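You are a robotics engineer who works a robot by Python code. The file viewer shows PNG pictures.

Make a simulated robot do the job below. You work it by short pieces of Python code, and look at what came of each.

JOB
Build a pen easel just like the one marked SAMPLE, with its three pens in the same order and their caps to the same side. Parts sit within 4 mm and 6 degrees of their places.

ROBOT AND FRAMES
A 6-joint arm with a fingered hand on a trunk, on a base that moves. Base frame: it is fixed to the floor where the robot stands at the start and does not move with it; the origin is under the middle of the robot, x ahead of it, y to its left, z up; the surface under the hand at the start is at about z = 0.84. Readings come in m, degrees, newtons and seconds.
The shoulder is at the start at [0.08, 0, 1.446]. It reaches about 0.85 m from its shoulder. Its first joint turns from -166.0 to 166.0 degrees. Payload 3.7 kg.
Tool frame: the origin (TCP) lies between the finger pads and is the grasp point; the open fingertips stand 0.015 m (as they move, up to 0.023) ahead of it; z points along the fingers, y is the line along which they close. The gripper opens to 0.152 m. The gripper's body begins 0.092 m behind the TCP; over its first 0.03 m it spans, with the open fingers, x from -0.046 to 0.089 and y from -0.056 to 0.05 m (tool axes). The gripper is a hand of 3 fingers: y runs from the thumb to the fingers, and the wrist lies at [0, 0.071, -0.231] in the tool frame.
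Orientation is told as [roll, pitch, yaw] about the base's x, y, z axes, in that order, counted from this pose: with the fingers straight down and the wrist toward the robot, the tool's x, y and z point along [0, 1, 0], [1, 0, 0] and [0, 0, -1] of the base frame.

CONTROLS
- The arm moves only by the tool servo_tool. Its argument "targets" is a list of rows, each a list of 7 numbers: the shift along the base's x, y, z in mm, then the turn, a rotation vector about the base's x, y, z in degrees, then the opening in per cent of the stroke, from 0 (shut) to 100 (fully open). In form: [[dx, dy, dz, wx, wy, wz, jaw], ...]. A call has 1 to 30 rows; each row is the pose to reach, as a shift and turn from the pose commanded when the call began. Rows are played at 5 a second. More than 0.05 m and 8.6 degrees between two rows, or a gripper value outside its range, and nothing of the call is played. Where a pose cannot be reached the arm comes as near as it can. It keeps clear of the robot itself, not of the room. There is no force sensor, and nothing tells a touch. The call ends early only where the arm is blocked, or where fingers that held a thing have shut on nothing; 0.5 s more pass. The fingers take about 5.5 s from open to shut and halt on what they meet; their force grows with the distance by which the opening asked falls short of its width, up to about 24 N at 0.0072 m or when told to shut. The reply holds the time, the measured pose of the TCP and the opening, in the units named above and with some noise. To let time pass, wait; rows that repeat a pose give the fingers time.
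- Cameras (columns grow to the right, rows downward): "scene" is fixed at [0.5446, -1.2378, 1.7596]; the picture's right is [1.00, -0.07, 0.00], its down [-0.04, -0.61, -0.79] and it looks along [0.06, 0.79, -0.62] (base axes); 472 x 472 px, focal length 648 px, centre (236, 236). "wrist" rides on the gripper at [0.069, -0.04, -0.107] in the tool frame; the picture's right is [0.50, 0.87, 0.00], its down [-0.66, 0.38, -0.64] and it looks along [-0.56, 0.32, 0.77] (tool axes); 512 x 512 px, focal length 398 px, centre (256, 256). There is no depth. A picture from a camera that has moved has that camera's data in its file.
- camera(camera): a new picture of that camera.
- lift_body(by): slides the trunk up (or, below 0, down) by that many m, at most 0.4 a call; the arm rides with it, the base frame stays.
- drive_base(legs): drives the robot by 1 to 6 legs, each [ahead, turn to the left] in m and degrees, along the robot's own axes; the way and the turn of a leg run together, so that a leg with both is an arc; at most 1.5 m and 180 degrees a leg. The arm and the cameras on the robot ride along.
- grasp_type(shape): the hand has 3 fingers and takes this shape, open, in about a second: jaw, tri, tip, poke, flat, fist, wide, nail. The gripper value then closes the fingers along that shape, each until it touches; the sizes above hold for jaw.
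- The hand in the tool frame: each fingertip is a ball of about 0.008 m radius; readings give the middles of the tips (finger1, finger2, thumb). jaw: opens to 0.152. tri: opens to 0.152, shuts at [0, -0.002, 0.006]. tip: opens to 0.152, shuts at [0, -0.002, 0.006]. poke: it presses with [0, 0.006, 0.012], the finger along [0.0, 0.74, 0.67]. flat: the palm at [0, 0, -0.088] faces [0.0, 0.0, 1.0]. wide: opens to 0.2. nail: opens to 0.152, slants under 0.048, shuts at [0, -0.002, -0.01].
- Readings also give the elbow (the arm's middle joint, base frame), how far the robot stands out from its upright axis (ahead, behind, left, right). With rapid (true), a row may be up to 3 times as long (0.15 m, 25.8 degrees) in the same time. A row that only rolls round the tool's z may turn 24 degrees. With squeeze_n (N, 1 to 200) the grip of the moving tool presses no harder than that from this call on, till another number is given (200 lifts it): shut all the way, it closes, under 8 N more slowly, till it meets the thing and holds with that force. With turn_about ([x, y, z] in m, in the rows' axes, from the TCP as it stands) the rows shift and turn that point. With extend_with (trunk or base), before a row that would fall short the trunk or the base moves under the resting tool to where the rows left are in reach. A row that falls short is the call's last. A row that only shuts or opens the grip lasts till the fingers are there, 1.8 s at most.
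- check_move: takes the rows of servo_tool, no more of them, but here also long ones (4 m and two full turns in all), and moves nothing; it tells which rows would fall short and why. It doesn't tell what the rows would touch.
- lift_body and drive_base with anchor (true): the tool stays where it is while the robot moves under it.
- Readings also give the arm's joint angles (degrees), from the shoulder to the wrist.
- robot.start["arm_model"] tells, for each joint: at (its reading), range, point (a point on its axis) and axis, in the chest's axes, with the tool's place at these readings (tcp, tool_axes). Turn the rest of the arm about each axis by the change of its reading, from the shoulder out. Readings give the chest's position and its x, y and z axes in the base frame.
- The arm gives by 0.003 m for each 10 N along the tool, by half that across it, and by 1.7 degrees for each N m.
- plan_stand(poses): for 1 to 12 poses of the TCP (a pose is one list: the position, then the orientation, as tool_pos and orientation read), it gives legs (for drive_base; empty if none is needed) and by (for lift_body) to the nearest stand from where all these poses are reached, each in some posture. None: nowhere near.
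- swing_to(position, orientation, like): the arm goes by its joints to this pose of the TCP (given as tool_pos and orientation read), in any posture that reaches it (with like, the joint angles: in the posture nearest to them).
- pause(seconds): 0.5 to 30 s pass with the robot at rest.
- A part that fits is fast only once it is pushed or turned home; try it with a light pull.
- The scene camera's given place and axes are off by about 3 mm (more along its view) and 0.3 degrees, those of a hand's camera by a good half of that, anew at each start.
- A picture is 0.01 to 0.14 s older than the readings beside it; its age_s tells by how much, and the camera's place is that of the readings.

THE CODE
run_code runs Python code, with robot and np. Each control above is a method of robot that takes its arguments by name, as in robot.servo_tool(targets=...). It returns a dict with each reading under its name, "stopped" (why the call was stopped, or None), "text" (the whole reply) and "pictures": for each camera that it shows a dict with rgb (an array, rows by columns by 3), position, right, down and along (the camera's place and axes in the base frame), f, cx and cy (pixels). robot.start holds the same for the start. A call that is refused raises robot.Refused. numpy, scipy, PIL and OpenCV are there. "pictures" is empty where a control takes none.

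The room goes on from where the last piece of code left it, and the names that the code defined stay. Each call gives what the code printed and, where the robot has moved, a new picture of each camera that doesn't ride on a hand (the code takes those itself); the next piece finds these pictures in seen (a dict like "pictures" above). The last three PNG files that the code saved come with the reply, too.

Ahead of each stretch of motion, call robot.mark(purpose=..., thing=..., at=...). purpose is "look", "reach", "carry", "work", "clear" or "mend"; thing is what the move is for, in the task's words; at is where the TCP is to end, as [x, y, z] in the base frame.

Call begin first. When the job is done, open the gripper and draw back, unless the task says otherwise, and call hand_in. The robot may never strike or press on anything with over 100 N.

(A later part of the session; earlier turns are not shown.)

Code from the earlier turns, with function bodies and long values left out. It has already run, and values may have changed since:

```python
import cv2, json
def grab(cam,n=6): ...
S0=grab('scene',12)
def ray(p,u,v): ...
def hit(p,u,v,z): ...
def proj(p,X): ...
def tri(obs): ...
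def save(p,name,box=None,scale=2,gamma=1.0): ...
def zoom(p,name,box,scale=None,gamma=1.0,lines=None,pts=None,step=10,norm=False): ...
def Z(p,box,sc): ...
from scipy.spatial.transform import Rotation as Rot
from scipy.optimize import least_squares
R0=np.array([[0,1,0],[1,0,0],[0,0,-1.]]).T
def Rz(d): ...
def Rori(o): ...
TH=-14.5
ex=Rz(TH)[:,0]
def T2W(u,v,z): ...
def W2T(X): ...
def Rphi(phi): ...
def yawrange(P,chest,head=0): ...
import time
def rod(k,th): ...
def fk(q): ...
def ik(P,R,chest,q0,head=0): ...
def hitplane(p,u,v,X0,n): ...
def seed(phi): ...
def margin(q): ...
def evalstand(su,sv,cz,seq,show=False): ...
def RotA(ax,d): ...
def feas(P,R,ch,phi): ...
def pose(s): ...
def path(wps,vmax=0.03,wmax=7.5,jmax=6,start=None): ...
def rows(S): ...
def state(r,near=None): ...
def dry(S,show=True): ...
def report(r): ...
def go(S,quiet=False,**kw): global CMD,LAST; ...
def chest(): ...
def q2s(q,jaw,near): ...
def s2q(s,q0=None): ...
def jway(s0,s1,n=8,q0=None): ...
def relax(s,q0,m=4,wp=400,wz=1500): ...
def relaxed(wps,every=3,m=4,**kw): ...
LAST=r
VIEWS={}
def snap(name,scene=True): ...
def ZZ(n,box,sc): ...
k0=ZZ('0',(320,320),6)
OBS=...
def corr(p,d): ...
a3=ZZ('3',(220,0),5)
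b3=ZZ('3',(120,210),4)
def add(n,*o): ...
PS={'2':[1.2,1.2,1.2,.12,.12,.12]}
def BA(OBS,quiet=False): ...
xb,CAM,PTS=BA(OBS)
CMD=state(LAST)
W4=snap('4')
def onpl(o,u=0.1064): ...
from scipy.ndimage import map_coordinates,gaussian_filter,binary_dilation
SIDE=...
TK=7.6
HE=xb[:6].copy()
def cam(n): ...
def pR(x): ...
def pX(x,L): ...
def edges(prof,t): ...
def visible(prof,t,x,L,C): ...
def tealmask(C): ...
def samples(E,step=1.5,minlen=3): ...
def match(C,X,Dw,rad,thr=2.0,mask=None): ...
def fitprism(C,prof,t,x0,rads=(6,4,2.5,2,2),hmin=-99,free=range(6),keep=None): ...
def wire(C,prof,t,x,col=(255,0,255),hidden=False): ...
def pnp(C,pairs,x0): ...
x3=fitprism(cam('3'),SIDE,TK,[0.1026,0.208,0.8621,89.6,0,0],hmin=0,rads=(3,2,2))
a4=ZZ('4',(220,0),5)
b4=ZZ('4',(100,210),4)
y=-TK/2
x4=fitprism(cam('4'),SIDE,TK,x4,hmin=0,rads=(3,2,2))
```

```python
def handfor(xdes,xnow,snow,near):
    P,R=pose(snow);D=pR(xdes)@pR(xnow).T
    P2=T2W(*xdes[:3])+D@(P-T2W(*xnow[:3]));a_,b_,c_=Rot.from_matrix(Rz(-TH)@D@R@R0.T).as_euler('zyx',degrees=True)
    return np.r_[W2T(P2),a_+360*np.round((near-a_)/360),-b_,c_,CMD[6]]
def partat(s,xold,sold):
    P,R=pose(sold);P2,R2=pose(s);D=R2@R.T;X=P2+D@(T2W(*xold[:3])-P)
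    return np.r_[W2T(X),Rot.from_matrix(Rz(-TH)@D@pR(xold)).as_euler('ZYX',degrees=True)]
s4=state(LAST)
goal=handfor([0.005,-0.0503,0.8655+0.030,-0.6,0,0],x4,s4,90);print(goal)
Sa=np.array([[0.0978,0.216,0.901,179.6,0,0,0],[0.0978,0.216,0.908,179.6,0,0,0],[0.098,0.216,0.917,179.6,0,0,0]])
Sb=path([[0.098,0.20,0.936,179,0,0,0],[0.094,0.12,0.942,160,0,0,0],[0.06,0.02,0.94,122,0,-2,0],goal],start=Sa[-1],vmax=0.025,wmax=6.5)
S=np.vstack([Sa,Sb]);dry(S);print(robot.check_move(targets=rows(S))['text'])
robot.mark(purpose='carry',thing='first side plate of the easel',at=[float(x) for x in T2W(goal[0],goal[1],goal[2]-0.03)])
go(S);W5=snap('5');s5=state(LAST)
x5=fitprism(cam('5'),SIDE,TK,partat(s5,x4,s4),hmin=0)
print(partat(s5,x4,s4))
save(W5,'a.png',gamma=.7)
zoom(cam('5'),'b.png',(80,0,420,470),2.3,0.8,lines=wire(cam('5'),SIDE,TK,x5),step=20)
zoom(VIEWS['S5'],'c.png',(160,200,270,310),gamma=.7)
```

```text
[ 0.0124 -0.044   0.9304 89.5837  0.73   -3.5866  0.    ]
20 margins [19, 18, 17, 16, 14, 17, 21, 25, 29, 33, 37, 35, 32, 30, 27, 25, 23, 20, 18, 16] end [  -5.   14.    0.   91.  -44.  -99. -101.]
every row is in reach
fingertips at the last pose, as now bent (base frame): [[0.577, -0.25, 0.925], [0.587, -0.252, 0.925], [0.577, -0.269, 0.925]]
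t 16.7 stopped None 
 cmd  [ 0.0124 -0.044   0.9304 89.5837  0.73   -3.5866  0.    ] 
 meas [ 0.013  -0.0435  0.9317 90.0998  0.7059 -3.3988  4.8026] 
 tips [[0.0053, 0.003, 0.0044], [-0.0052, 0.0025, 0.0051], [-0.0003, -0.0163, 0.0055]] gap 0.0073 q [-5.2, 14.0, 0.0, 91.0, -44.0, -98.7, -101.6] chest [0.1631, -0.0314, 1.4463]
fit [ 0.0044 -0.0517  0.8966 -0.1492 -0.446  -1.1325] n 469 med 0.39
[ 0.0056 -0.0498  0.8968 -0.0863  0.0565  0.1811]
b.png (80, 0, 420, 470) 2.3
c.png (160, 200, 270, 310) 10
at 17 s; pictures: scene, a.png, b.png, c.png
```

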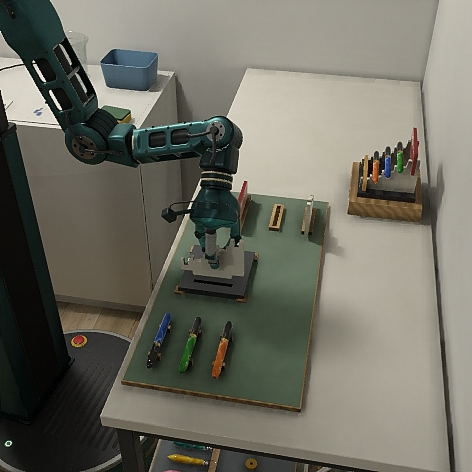

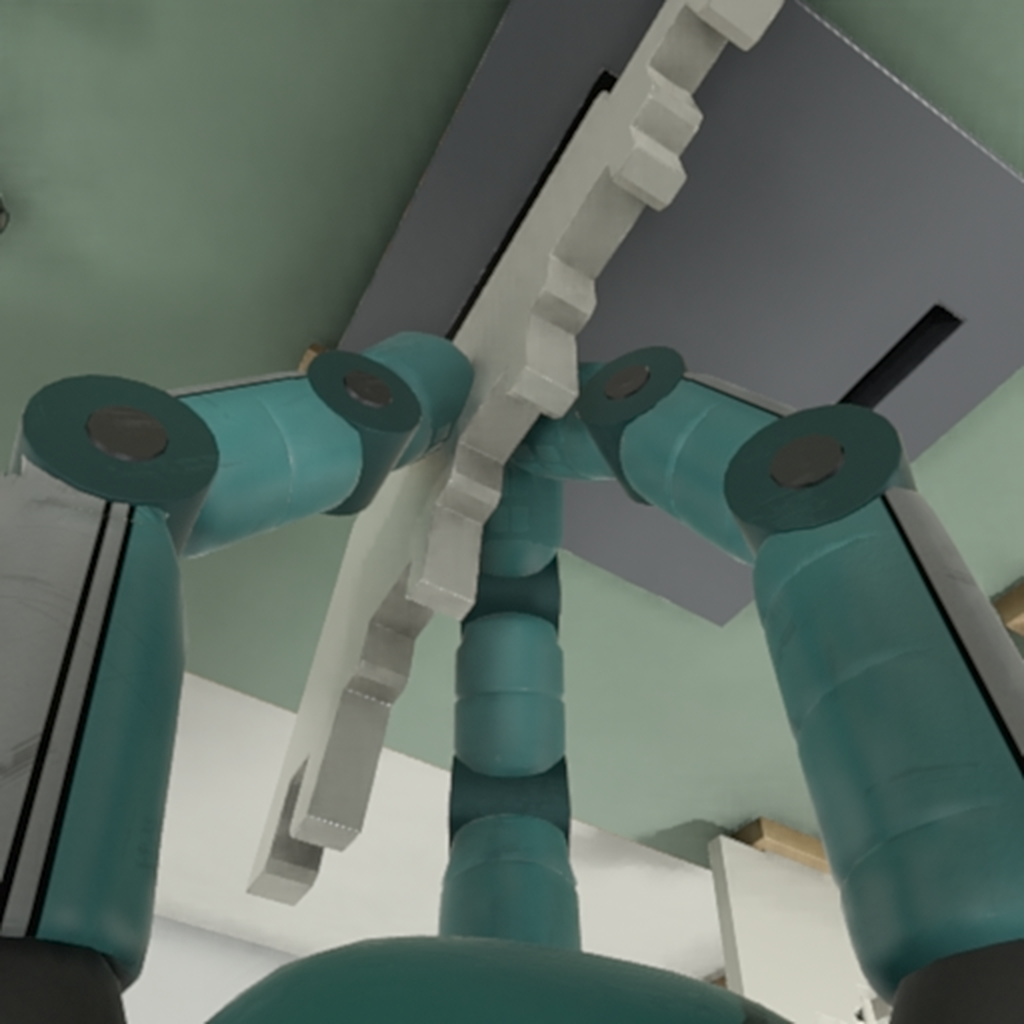

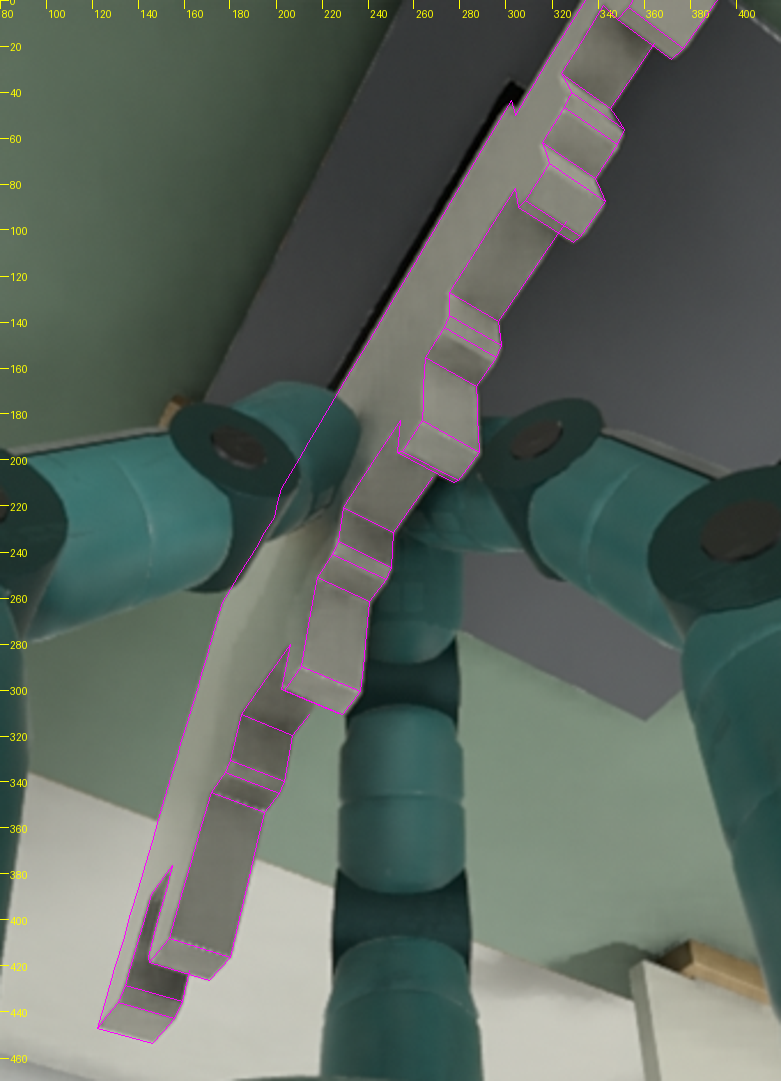

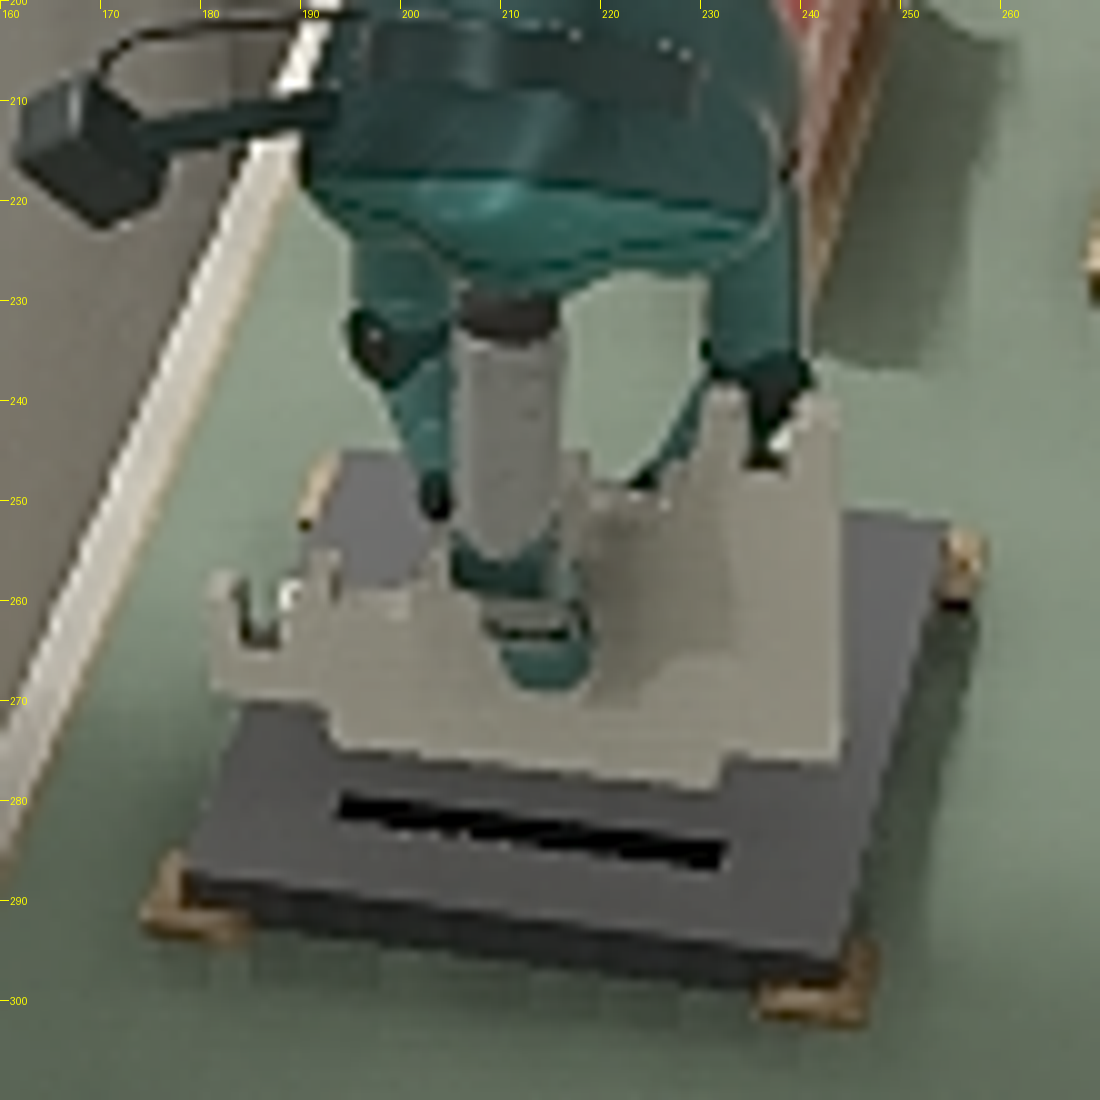

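```python
def rect(cx,cy,l,w,z=0):
    P=np.array([[cx-l/2,cy-w/2,z],[cx+l/2,cy-w/2,z],[cx+l/2,cy+w/2,z],[cx-l/2,cy+w/2,z]]);return [(P[i],P[(i+1)%4]) for i in range(4)]
def baseE(b):  # b=[u,v,z (mm),yaw,L,W,sl,sw,sp,soff]
    E=np.array(rect(b[9],0,b[4],b[5])+rect(0,b[8]/2,b[6],b[7])+rect(0,-b[8]/2,b[6],b[7]))
    return pX(np.r_[b[:3]/1000,b[3],0,0],E.reshape(-1,3)).reshape(-1,2,3)
def prismmask(C,prof,t,x,grow=2):
    H=C['rgb'].shape[0];M=np.zeros((H,H),np.uint8)
    for y in np.linspace(-t/2,t/2,9): cv2.fillPoly(M,[np.round(proj(C,pX(x,np.c_[prof[:,0],np.full(len(prof),y),prof[:,1]]))-.5).astype(np.int32)],1)
    return binary_dilation(M>0,iterations=grow)
def handmask(C,grow=5):
    M=np.zeros((512,512),np.uint8)
    for P in([(0,512),(0,200),(50,182),(150,182),(160,170),(205,162),(240,180),(230,225),(180,262),(95,282),(85,512)],[(512,512),(512,300),(450,205),(410,198),(340,170),(285,178),(250,235),(320,255),(375,285),(430,512)],[(225,512),(228,230),(284,230),(292,512)],[(90,512),(150,468),(350,468),(420,512)]):
        cv2.fillPoly(M,[np.array(P,np.int32)],1)
    return binary_dilation(M>0,iterations=grow)|tealmask(C)
def mm(x): return np.r_[np.array(x[:3])*1000,x[3:]]
def um(x): return np.r_[np.array(x[:3])/1000,x[3:6]]
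def prismE(prof,t): 
    E=edges(prof,t);return lambda x:pX(um(x),E.reshape(-1,3)).reshape(-1,2,3)
DV={};SC=xb[6:12].copy()
def cam(n): return corr(VIEWS[n],SC if n.startswith('S') else HE+DV.get(n,0))
MOD={'base':dict(p=np.array([5,-5.7,865.5,-.6,135,139,80.8,8.6,89.6,0.]),E=baseE,views={'0':None,'S':None,'5':handmask(W5)|prismmask(cam('5'),SIDE,TK,x5)}),
     'held5':dict(p=mm(x5),E=prismE(SIDE,TK),prism=(SIDE,TK),views={'5':None,'S5':None})}
def joint(rads=(4,2.5,2),usepts=True):
    global HE,SC
    ob={k_:v for k_,v in OBS.items() if k_[0] not in 'AB' and k_!='corner-+'};names=list(ob)
    vs=sorted(n for n in {o[0] for v in ob.values() for o in v}|{n for M in MOD.values() for n in M['views']} if not n.startswith('S'))
    X0=np.array([PTS[k_] for k_ in names]);byv={}
    for i,k_ in enumerate(names):
        for n,u,v in ob[k_]: byv.setdefault(n,[]).append((i,u,v))
    byv={n:np.array(v) for n,v in byv.items()}
    for rad in rads:
        Ms=[]
        for k_,M in MOD.items():
            E=M['E'](M['p']);X,D,I=samples(E*1000,step=2.5);X=X/1000
            for n,mask in M['views'].items():
                C=cam(n);m,nn,ok,w_=match(C,X,D,min(rad,1.5) if n[0]=='S' else rad,mask=mask)
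                if 'prism' in M:
                    x=um(M['p']);L=(X-T2W(*x[:3]))@pR(x)*1000;ok&=visible(*M['prism'],x,L,C)&(L[:,2]>=M.get('hmin',-99))
                Ms.append((k_,n,I[ok,0].astype(int),I[ok,1][:,None],m[ok],nn[ok],w_[ok]))
        x0=np.concatenate([HE,SC]+[DV.get(n,np.zeros(6)) for n in vs]+[M['p'] for M in MOD.values()]+[np.zeros(X0.size)])
        m0=12+6*len(vs);sg=np.concatenate([PS.get(n,[.25,.25,.25,.06,.06,.06]) for n in vs]);sl={};j=m0
        for k_,M in MOD.items(): sl[k_]=slice(j,j+len(M['p']));j+=len(M['p'])
        def f(d,show=False):
            x=x0+d;C={n:corr(VIEWS[n],x[:6]+x[12+6*i:18+6*i]) for i,n in enumerate(vs)};CS=corr(S0,x[6:12]);X=X0+x[j:].reshape(-1,3)/1000
            r=[x[:6]/[1.7,1.7,2.5,.18,.18,.18],x[6:12]/[3,3,5,.3,.3,.3],x[12:m0]/sg,d[m0:j]*.1]
            for n,o in byv.items(): r.append(((proj(C.get(n,CS),X[o[:,0].astype(int)])-o[:,1:])/.5).ravel())
            Es={k_:M['E'](x[sl[k_]]) for k_,M in MOD.items()}
            for k_,n,i,ff,m,nn,w_ in Ms:
                er=((proj(C.get(n,CS),Es[k_][i,0]*(1-ff)+Es[k_][i,1]*ff)-m)*nn).sum(1);r.append(er*w_/.7)
                if show: print('  ',k_,n,len(er),np.round(np.median(np.abs(er)),2))
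            return np.concatenate(r)
        r=least_squares(f,np.zeros(len(x0)),loss='soft_l1',f_scale=1.0,max_nfev=25);x=x0+r.x
        HE=x[:6];SC=x[6:12]
        for i,n in enumerate(vs): DV[n]=x[12+6*i:18+6*i]
        for k_,M in MOD.items(): M['p']=x[sl[k_]]
        X0=X0+x[j:].reshape(-1,3)/1000
    for k_,P in zip(names,X0): PTS[k_]=P
    r.x[j:]=0;f(r.x,True);sd=np.sqrt(np.diag(np.linalg.inv(r.jac.T@r.jac)))
    print('HE',HE,sd[:6],'\nSC',SC);print({n:np.round(DV[n],2).tolist() for n in vs})
    for k_,M in MOD.items(): print(k_,np.round(M['p'],2),np.round(sd[sl[k_]],2))
t0=time.time();joint();print(time.time()-t0)
C=cam('5');x5=um(MOD['held5']['p']);BE=[(e_,(0,255,255)) for e_ in baseE(MOD['base']['p'])]
zoom(C,'a.png',(150,0,512,330),3,0.7,lines=BE,step=20)
zoom(C,'b.png',(250,10,350,110),10,0.7)
zoom(cam('S5'),'c.png',(170,230,260,305),12,.7,lines=BE+wire(cam('S5'),SIDE,TK,x5))
```

```text
base 0 291 0.22
   base S 355 0.18
   base 5 116 0.14
   held5 5 307 0.49
   held5 S5 346 0.31
HE [-0.6368  0.6557  0.8603 -0.0354  0.1895 -0.0398] [0.5653 1.3204 1.6346 0.0713 0.1027 0.102 ] 
SC [ 3.3084  2.3502 -2.8772 -0.1721  0.1015  0.0458]
{'0': [0.08, 0.03, 0.13, 0.01, -0.03, 0.04], '2': [-0.65, -0.1, -0.31, -0.01, 0.1, -0.03], '3': [-0.05, 0.04, 0.15, 0.02, 0.02, -0.04], '5': [-0.02, -0.05, -0.48, -0.04, 0.01, 0.01]}
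base [  5.51  -6.23 865.21  -0.26 135.19 140.55  80.82   6.8   89.18   0.17] [0.62 0.43 2.08 0.14 0.24 0.26 0.54 0.17 0.21 0.27]
held5 [  4.01 -52.46 897.02  -0.02  -0.43  -1.29] [0.62 0.52 2.04 0.13 0.12 0.11]
1.4207820892333984
a.png (150, 0, 512, 330) 3
b.png (250, 10, 350, 110) 10
c.png (170, 230, 260, 305) 12
at 17 s; pictures: a.png, b.png, c.png
```

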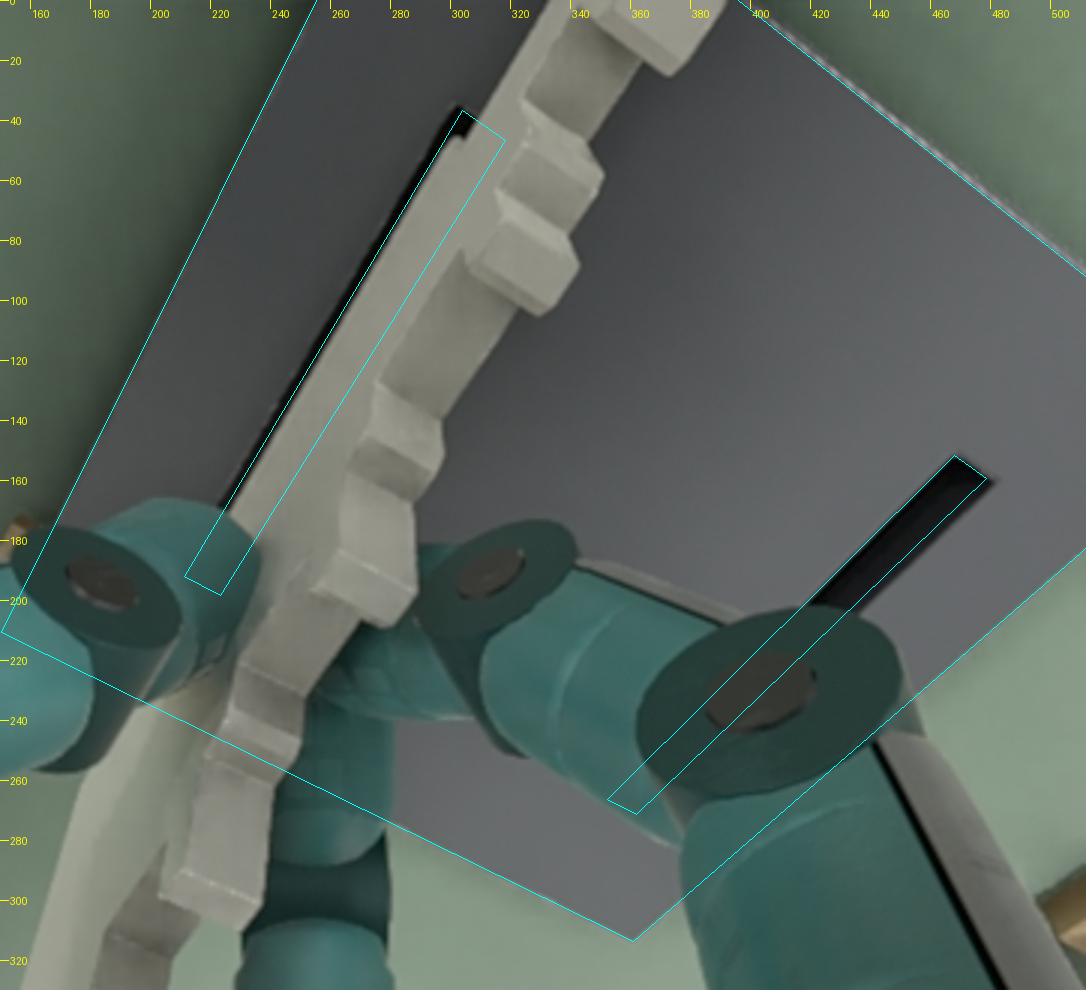

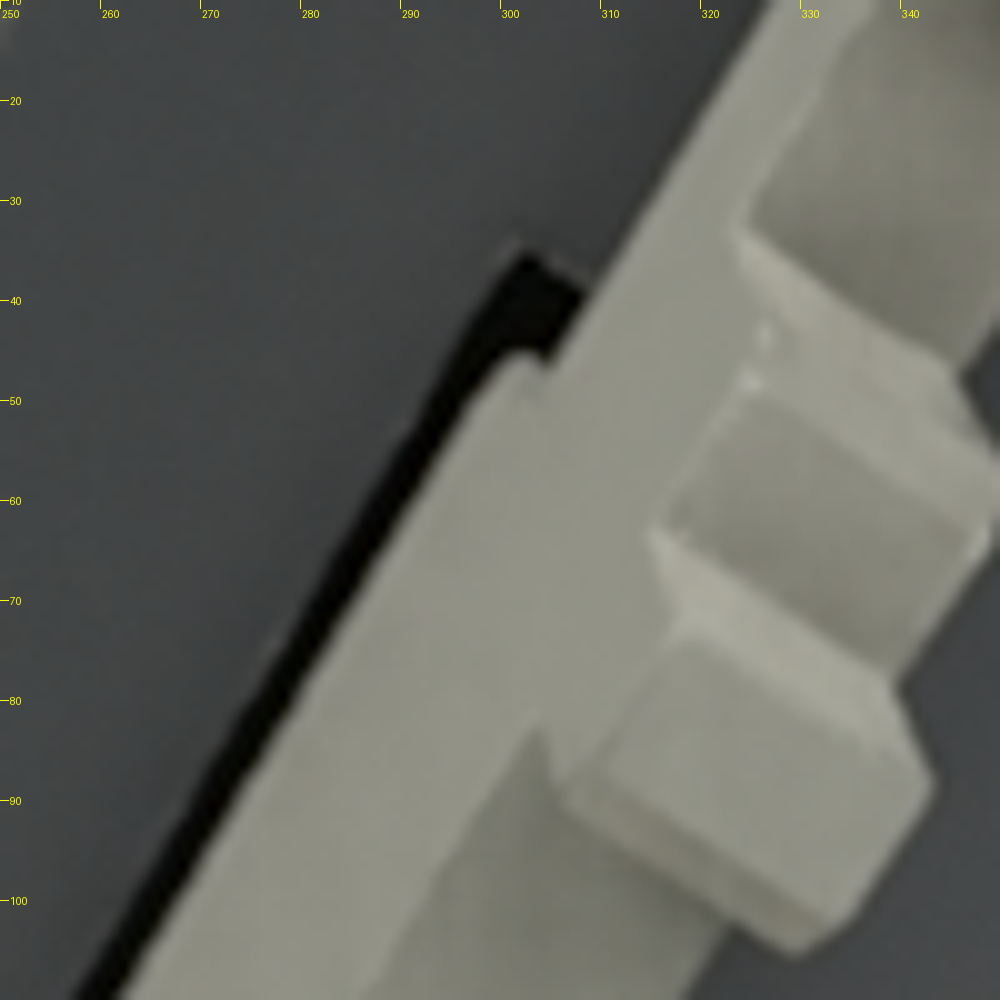

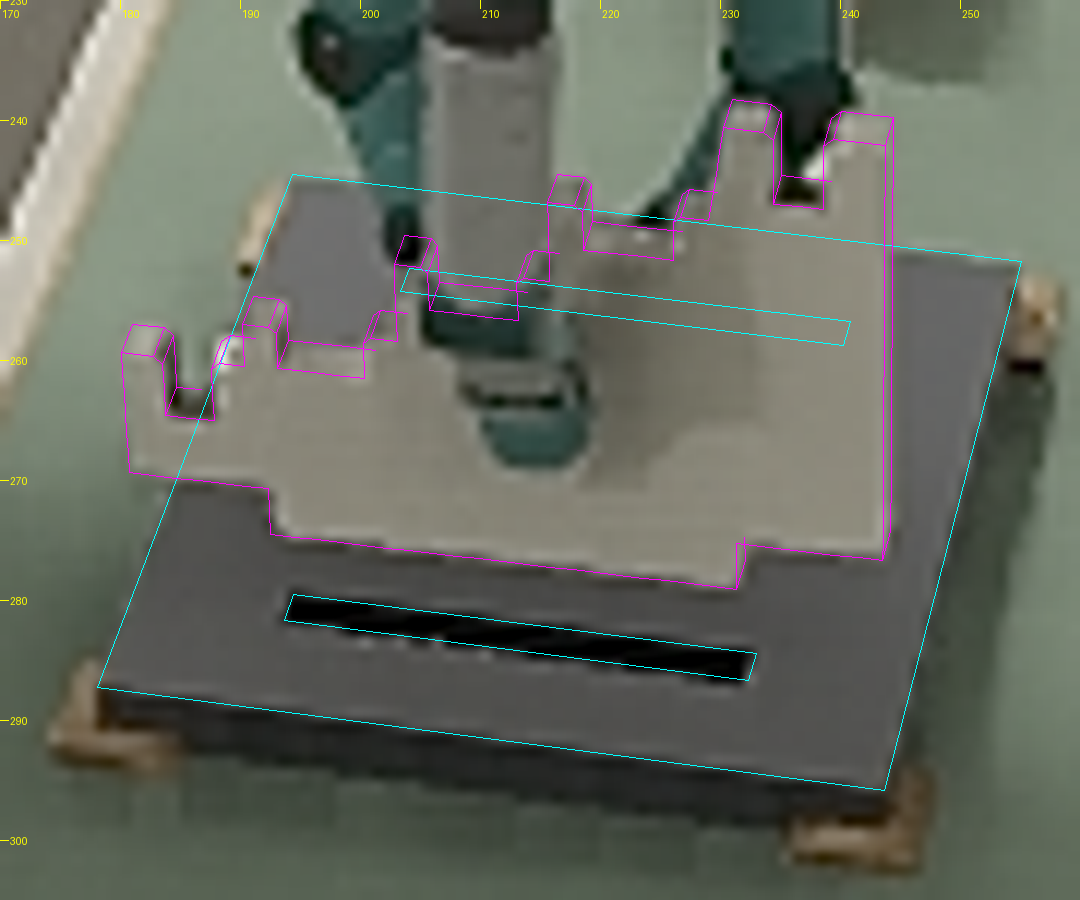

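```python
GAM=1.0
def match(C,X,Dw,rad,thr=2.0,mask=None):
    q=proj(C,X);t_=proj(C,X+Dw*1e-4)-q;t_/=np.linalg.norm(t_,axis=1)[:,None];n=np.c_[-t_[:,1],t_[:,0]]
    im=np.maximum(C['rgb'],0);offs=np.arange(-rad-1.5,rad+1.51,.25);pr=0
    for k_ in(-1,0,1):
        P=q[:,None]+n[:,None]*offs[None,:,None]+t_[:,None]*k_
        pr=pr+np.stack([map_coordinates(im[...,c_],[P[...,1]-.5,P[...,0]-.5],order=1,mode='nearest') for c_ in range(3)],-1)/3
    mx=pr.max((1,2),keepdims=True)+1e-6;pr=mx*(pr/mx)**GAM
    G=np.linalg.norm(pr[:,6:]-pr[:,:-6],axis=2)/1.5/1.73;o=offs[3:-3]
    pk=np.zeros_like(G,bool);pk[:,1:-1]=(G[:,1:-1]>=G[:,2:])&(G[:,1:-1]>=G[:,:-2])
    sc_=pk*np.minimum(G,9)*np.exp(-.5*(o/rad)**2);j=np.argmax(sc_,1);gm=G[np.arange(len(G)),j]
    Wt=np.maximum(G-.7*gm[:,None],0)*(np.abs(o[None]-o[j][:,None])<=1.1);om=(Wt*o).sum(1)/(Wt.sum(1)+1e-9)
    H=im.shape[0];ok=(gm>thr)&(j>1)&(j<len(o)-2)&(q>3).all(1)&(q<H-3).all(1)
    mask=tealmask(C) if mask is None else mask;qi=np.clip(q.astype(int),0,H-1);ok&=~mask[qi[:,1],qi[:,0]]
    return q+n*om[:,None],n,ok,np.minimum(gm/10,1)
MOD['base']['views']['5']=handmask(W5,3)|prismmask(cam('5'),SIDE,TK,x5,1)
for GAM in(2.2,1.0):
    MOD['base']['p'][7]=8.4;print('GAM',GAM);joint((2.5,2,1.5))
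C=cam('5');x5=um(MOD['held5']['p']);BE=[(e_,(0,255,255)) for e_ in baseE(MOD['base']['p'])]
C2=dict(C);C2['rgb']=C['rgb']+MOD['base']['views']['5'][...,None]*np.array([40,0,0])
zoom(C2,'a.png',(150,0,512,330),3,0.7,lines=BE,step=20)
```

```text
GAM 2.2
   base 0 296 0.14
   base S 360 0.12
   base 5 141 0.22
   held5 5 311 0.47
   held5 S5 361 0.31
HE [-0.642   0.2887  0.8262 -0.0557  0.137  -0.1477] [0.5448 1.2586 1.5961 0.0692 0.0987 0.1063] 
SC [ 1.0282  2.4315 -7.1807 -0.1687  0.1897 -0.1789]
{'0': [0.1, 0.0, 0.12, 0.02, -0.05, 0.05], '2': [-0.44, 0.11, -0.58, -0.01, 0.11, -0.03], '3': [-0.04, 0.06, 0.14, 0.02, 0.03, -0.04], '5': [-0.05, -0.06, -0.32, -0.04, 0.0, -0.01]}
base [  5.6   -6.64 865.15  -0.19 135.13 140.4   81.62   8.95  90.15   0.02] [0.58 0.42 2.   0.13 0.23 0.25 0.44 0.13 0.18 0.22]
held5 [  4.19 -52.63 896.68   0.04  -0.74  -1.25] [0.59 0.51 1.97 0.13 0.11 0.1 ]
GAM 1.0
   base 0 297 0.14
   base S 360 0.12
   base 5 141 0.16
   held5 5 307 0.45
   held5 S5 364 0.3
HE [-0.4669  0.3703  0.9697 -0.0714  0.12   -0.116 ] [0.5483 1.2693 1.6099 0.0701 0.0978 0.1062] 
SC [ 2.1779  1.9498 -5.7212 -0.1881  0.1432 -0.0468]
{'0': [0.09, 0.01, 0.14, 0.01, -0.04, 0.05], '2': [-0.49, -0.02, -0.47, -0.0, 0.12, -0.03], '3': [-0.05, 0.06, 0.14, 0.02, 0.03, -0.05], '5': [-0.03, -0.06, -0.39, -0.05, -0.0, -0.0]}
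base [  5.52  -6.54 865.21  -0.24 135.02 140.35  81.02   8.14  90.27   0.16] [0.59 0.42 2.01 0.13 0.23 0.26 0.45 0.13 0.18 0.22]
held5 [  4.1  -52.55 896.77   0.01  -0.59  -1.34] [0.61 0.51 1.98 0.13 0.12 0.1 ]
a.png (150, 0, 512, 330) 3
at 17 s; pictures: a.png
```

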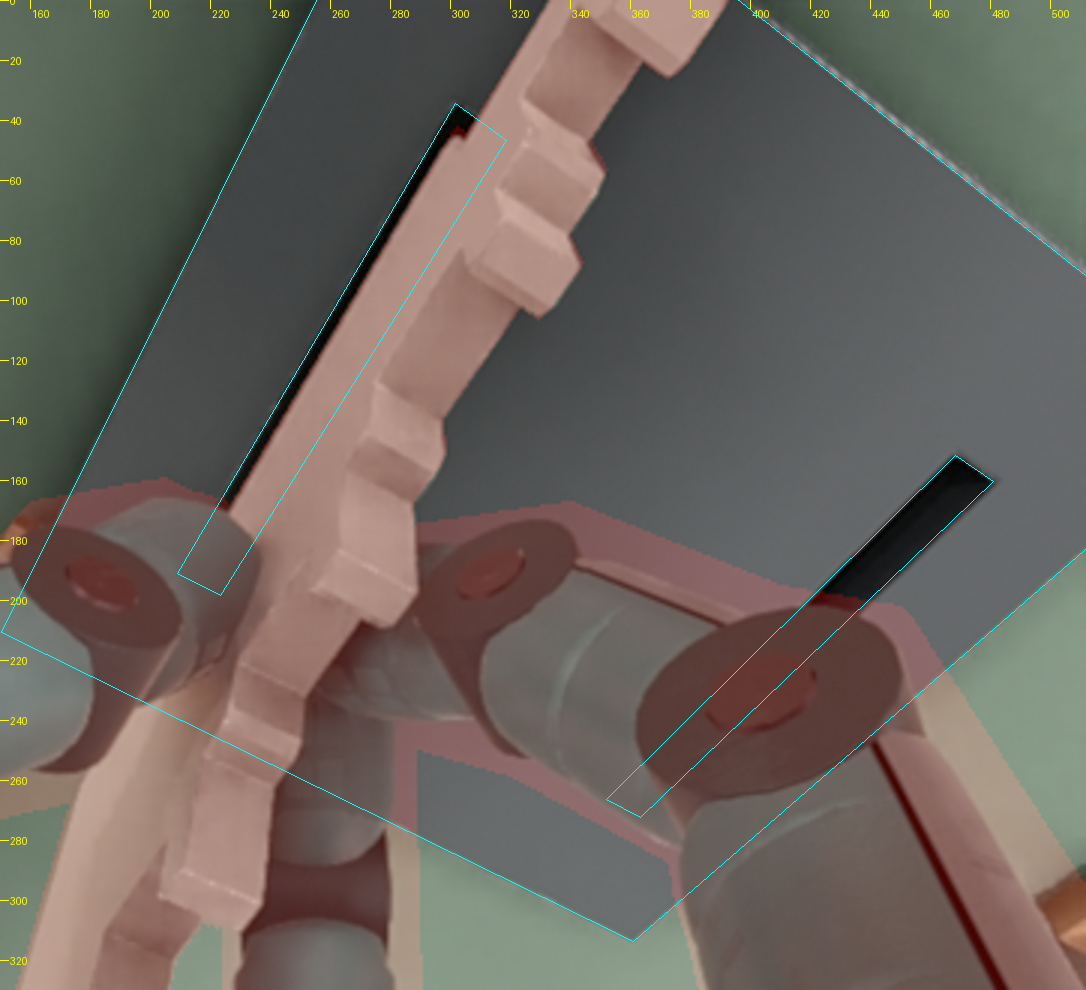

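```python
def aim(xdes,xnow,snow):
    d=handfor(xdes,xnow,snow,snow[3])-snow;d[6]=0;return CMD+d
def slotpose(sg,dz=0):
    b_=MOD['base']['p'];a_=np.radians(b_[3]);return np.array([(b_[0]-sg*b_[8]/2*np.sin(a_)-0.2)/1000,(b_[1]+sg*b_[8]/2)/1000,b_[2]/1000+dz,b_[3],0,0])
t_=aim(slotpose(-1,0.0125),x5,s5)
go(path([t_],vmax=0.009));W6=snap('6');s6=state(LAST)
x6=fitprism(cam('6'),SIDE,TK,partat(s6,x5,s5),rads=(3,2,1.5))
def basefit(n,mask):
    # refine this view's camera shift/turn so that the known base lines up
    E=baseE(MOD['base']['p']);X,D,I=samples(E*1000,step=2);X=X/1000;d=np.zeros(6)
    for rad in(3,2,1.5):
        m,nn,ok,w_=match(corr(VIEWS[n],HE+d),X,D,rad,mask=mask)
        r=least_squares(lambda d:np.r_[((proj(corr(VIEWS[n],HE+d),X[ok])-m[ok])*nn[ok]).sum(1)*w_[ok]/.7,d/[.3,.3,.3,.07,.07,.07]],d,loss='soft_l1');d=r.x
    DV[n]=d;print('view corr',d,ok.sum(),np.median(np.abs(r.fun))*.7)
basefit('6',handmask(W6,3)|prismmask(cam('6'),SIDE,TK,x6,2))
x6=fitprism(cam('6'),SIDE,TK,x6,rads=(2,1.5));print('want',slotpose(-1,0.0125))
C=cam('6');zoom(C,'a.png',(150,0,512,330),3,0.7,lines=BE+wire(C,SIDE,TK,x6),step=20);zoom(C,'b.png',(200,0,380,190),5,0.7)
zoom(cam('S6'),'c.png',(170,230,260,305),12,.7)
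```

```text
t 17.7 stopped None 
 cmd  [ 0.0139 -0.044   0.9115 89.3641  0.1362 -2.2438  0.    ] 
 meas [ 0.0124 -0.0432  0.9102 89.8001  0.1923 -2.2007  4.8026] 
 tips [[0.0053, 0.003, 0.0044], [-0.0052, 0.0025, 0.0051], [-0.0003, -0.0163, 0.0055]] gap 0.0073 q [-4.6, 14.2, 0.0, 86.4, -42.5, -95.9, -99.0] chest [0.163, -0.0314, 1.4463]
fit [ 0.0026 -0.0516  0.8766 -0.3095 -0.2013 -0.0471] n 511 med 0.32
view corr [-0.8774  0.6727  0.7107 -0.2328 -0.0916 -0.005 ] 130 0.13432884168790213
fit [ 0.0019 -0.052   0.8779 -0.4392 -0.1288  0.1279] n 346 med 0.23
want [ 0.0051 -0.0517  0.8777 -0.2448  0.      0.    ]
a.png (150, 0, 512, 330) 3
b.png (200, 0, 380, 190) 5
c.png (170, 230, 260, 305) 12
at 18 s; pictures: scene, a.png, b.png, c.png
```

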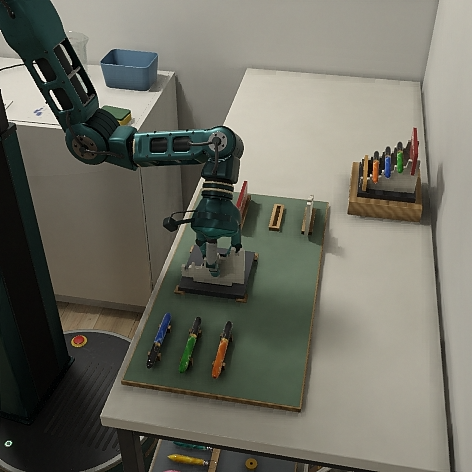

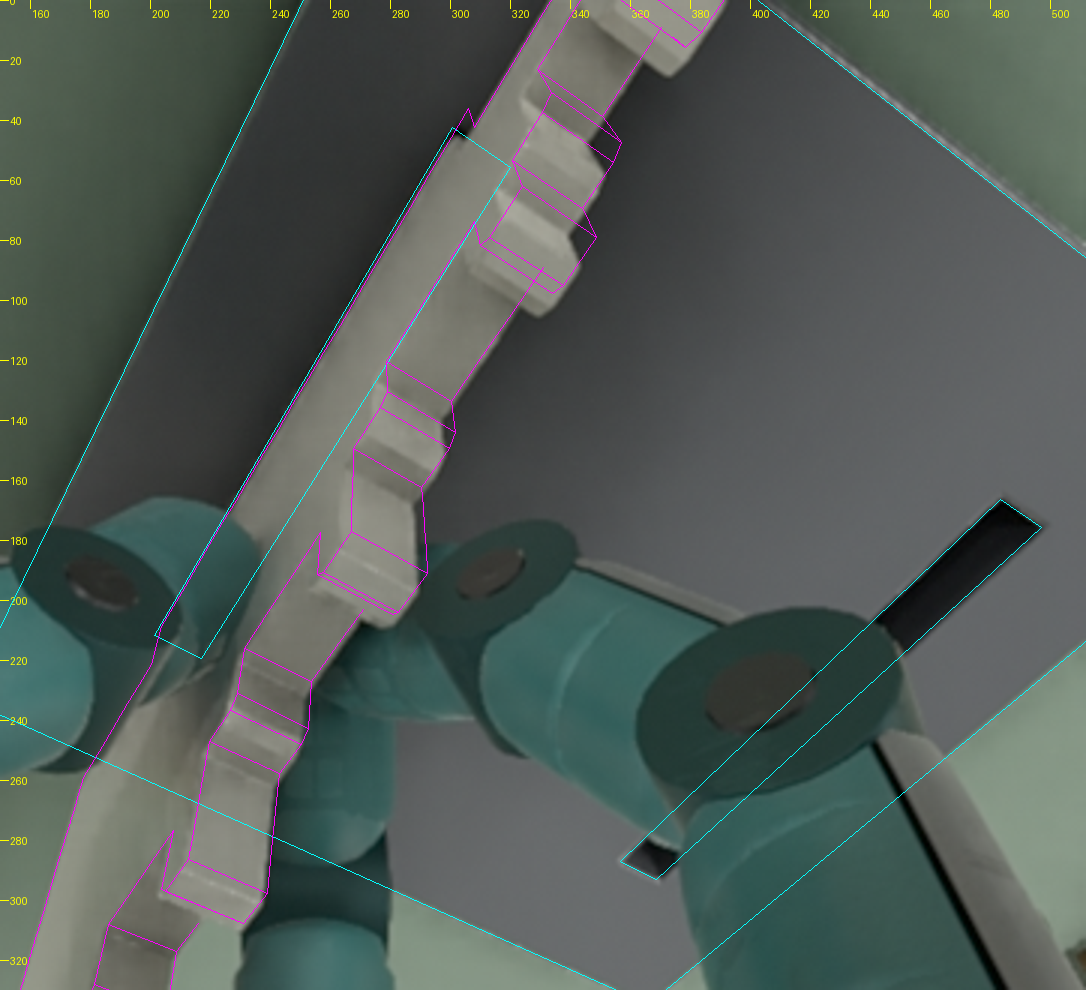

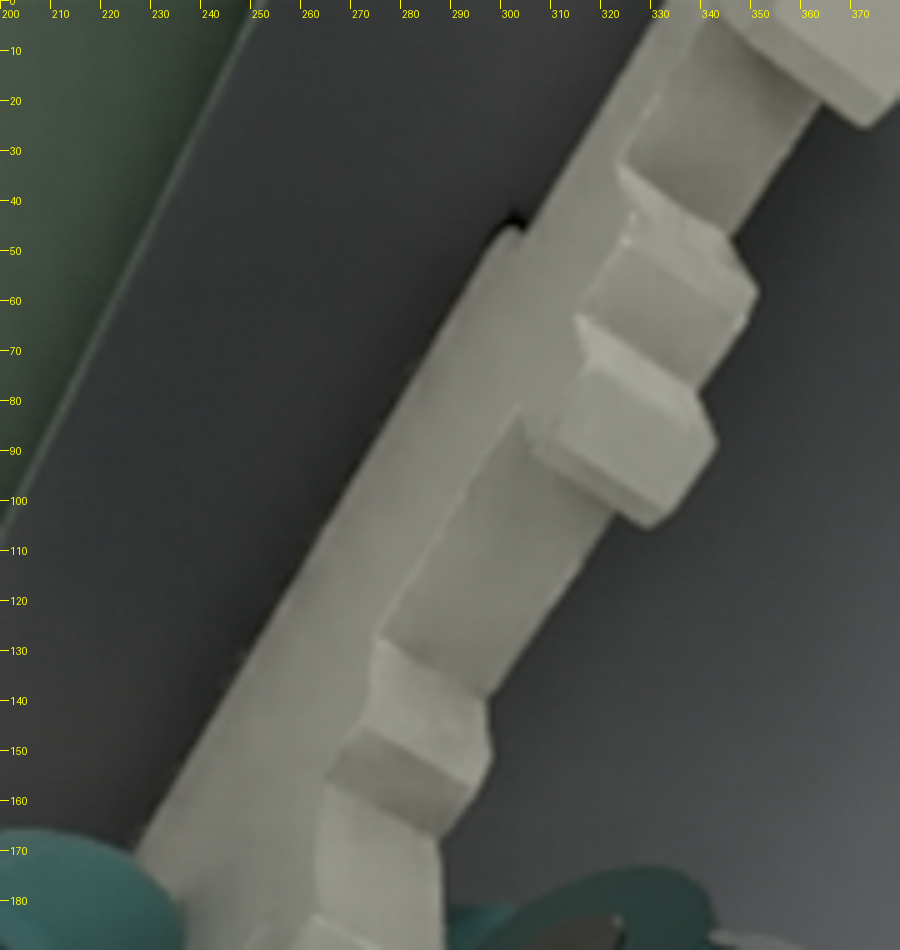

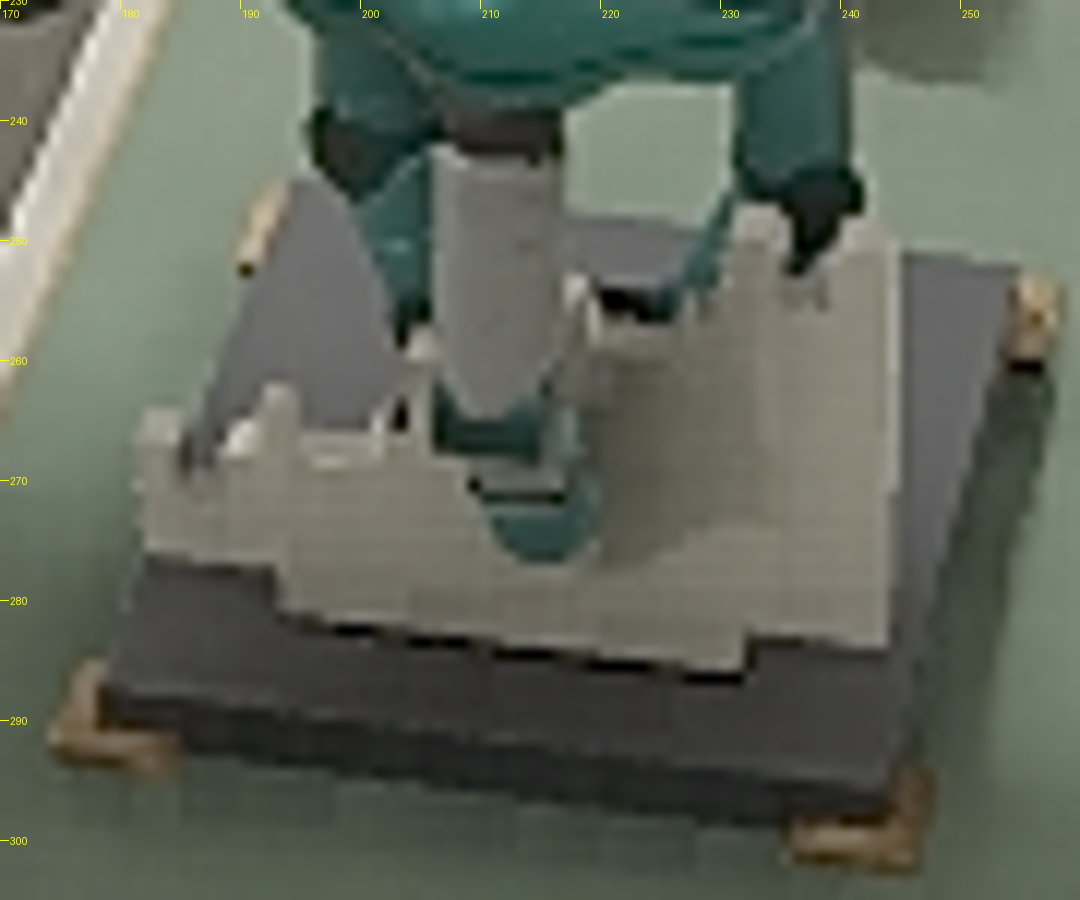

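```python
def camR(C): return Rot.from_matrix(np.array([C['right'],C['down'],C['along']]).T).as_matrix()
def carry(x,Ca,Cb):
    D=camR(Cb)@camR(Ca).T;X=Cb['position']+D@(T2W(*x[:3])-Ca['position'])
    return np.r_[W2T(X),Rot.from_matrix(Rz(-TH)@D@pR(x)).as_euler('ZYX',degrees=True)]
for n in '0123456':
    V=VIEWS[n];R=Rori(V['r']['orientation']);print(n,R.T@(V['position']-V['r']['tool_pos']),Rot.from_matrix(R.T@camR(V)).as_euler('xyz',degrees=True),V['age_s'])
x6=fitprism(cam('6'),SIDE,TK,carry(x5,cam('5'),cam('6')),rads=(2,1.5));print(carry(x5,cam('5'),cam('6')))
print([robot.camera(camera='wrist')['pictures']['wrist']['position'] for _ in range(3)],W6['position'])
W7=snap('7');print(np.abs(W7['rgb']-W6['rgb']).mean())
basefit('7',handmask(W7,3)|prismmask(cam('6'),SIDE,TK,x6,1))
x7=fitprism(cam('7'),SIDE,TK,carry(x5,cam('5'),cam('7')),rads=(2,1.5));print('want',slotpose(-1,0.0125))
```

```text
0 [ 0.0677 -0.0391 -0.1072] [-40.0003   0.004   60.0307] 0.118
1 [ 0.0693 -0.0404 -0.1065] [-40.1327   0.0063  59.9229] 0.126
2 [ 0.0698 -0.0391 -0.1069] [-40.2304   0.0031  59.946 ] 0.11
3 [ 0.0698 -0.0406 -0.1072] [-40.0852  -0.0189  59.9391] 0.102
4 [ 0.0682 -0.0385 -0.1058] [-39.9923   0.1079  60.0567] 0.107
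5 [ 0.07   -0.0397 -0.1057] [-39.978  -0.067  60.083] 0.104
6 [ 0.0708 -0.04   -0.1074] [-40.0352  -0.0678  60.1649] 0.116
fit [ 0.0045 -0.0518  0.8769 -0.3496 -0.3903  0.0003] n 511 med 0.34
[ 0.0045 -0.0518  0.8768 -0.4504 -0.3338 -0.0827]
[array([ 0.5033, -0.2695,  1.0188]), array([ 0.5033, -0.2695,  1.0188]), array([ 0.5033, -0.2695,  1.0188])] [ 0.5033 -0.2695  1.0188]
0.4416516621907552
view corr [-1.0625  0.4215  0.7467 -0.2905 -0.0465  0.022 ] 140 0.1981666847497454
fit [ 0.0045 -0.0518  0.8767 -0.3441 -0.4082  0.0729] n 510 med 0.33
want [ 0.0051 -0.0517  0.8777 -0.2448  0.      0.    ]
at 18 s; pictures: none, as the robot has not moved
```

```python
def basefit(n,mask):
    E=baseE(MOD['base']['p']);X,D,I=samples(E*1000,step=2);X=X/1000;d=np.zeros(6)
    for rad in(4,3,2,1.5):
        m,nn,ok,w_=match(corr(VIEWS[n],HE+d),X,D,rad,mask=mask)
        r=least_squares(lambda d:np.r_[((proj(corr(VIEWS[n],HE+d),X[ok])-m[ok])*nn[ok]).sum(1)*w_[ok]/.7,d/[.5,.5,.5,.1,.1,.1]],d,loss='soft_l1');d=r.x
    DV[n]=d;print('view corr',d,ok.sum(),np.round(np.median(np.abs(r.fun))*.7,2))
t_=aim(slotpose(-1,0),x7,s6);print(t_-CMD)
robot.mark(purpose='work',thing='first side plate into the slot of the base',at=[float(x) for x in T2W(*t_[:3])])
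def dz(s,d,jaw=None):
    s=np.array(s,float);s[2]+=d
    if jaw is not None:s[6]=jaw
    return s
go([dz(t_,d) for d in(0.0105,0.008,0.005,0.002,-0.001,-0.004)]);W8=snap('8');s8=state(LAST);tB=t_.copy()
x8=fitprism(cam('8'),SIDE,TK,carry(x7,cam('7'),cam('8')),hmin=0)
Cb=cam('8');basefit('8',handmask(W8,3)|prismmask(Cb,SIDE,TK,x8,3));x8=carry(x8,Cb,cam('8'));print(x8,'want',slotpose(-1))
C=cam('8');zoom(C,'a.png',(100,0,512,470),2.3,0.7,lines=BE+wire(C,SIDE,TK,x8),step=20)
zoom(cam('S8'),'c.png',(170,230,260,305),12,.7)
```

```text
[ 0.0009  0.0002 -0.0116  0.115  -0.4044 -0.0708  0.    ]
t 19.2 stopped None 
 cmd  [ 0.0147 -0.0438  0.8959 89.4791 -0.2683 -2.3146  0.    ] 
 meas [ 0.0153 -0.0418  0.9046 89.6005  0.1805 -2.8013  5.3289] 
 tips [[0.0047, 0.0022, 0.0039], [-0.0042, 0.0019, 0.0039], [-0.0003, -0.0163, 0.0055]] gap 0.0081 q [-5.0, 15.0, 0.0, 83.4, -42.9, -94.7, -97.3] chest [0.1601, -0.0297, 1.4455]
fit [ 0.0063 -0.0529  0.8741 -0.6992  2.2949 -3.7359] n 411 med 0.41
view corr [ 0.4079 -0.3411  0.7897  0.0057  0.1995 -0.0645] 122 0.16
[ 0.0061 -0.052   0.8732 -0.5206  2.3647 -3.6434] want [ 0.0051 -0.0517  0.8652 -0.2448  0.      0.    ]
a.png (100, 0, 512, 470) 2.3
c.png (170, 230, 260, 305) 12
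at 19 s; pictures: scene, a.png, c.png
```

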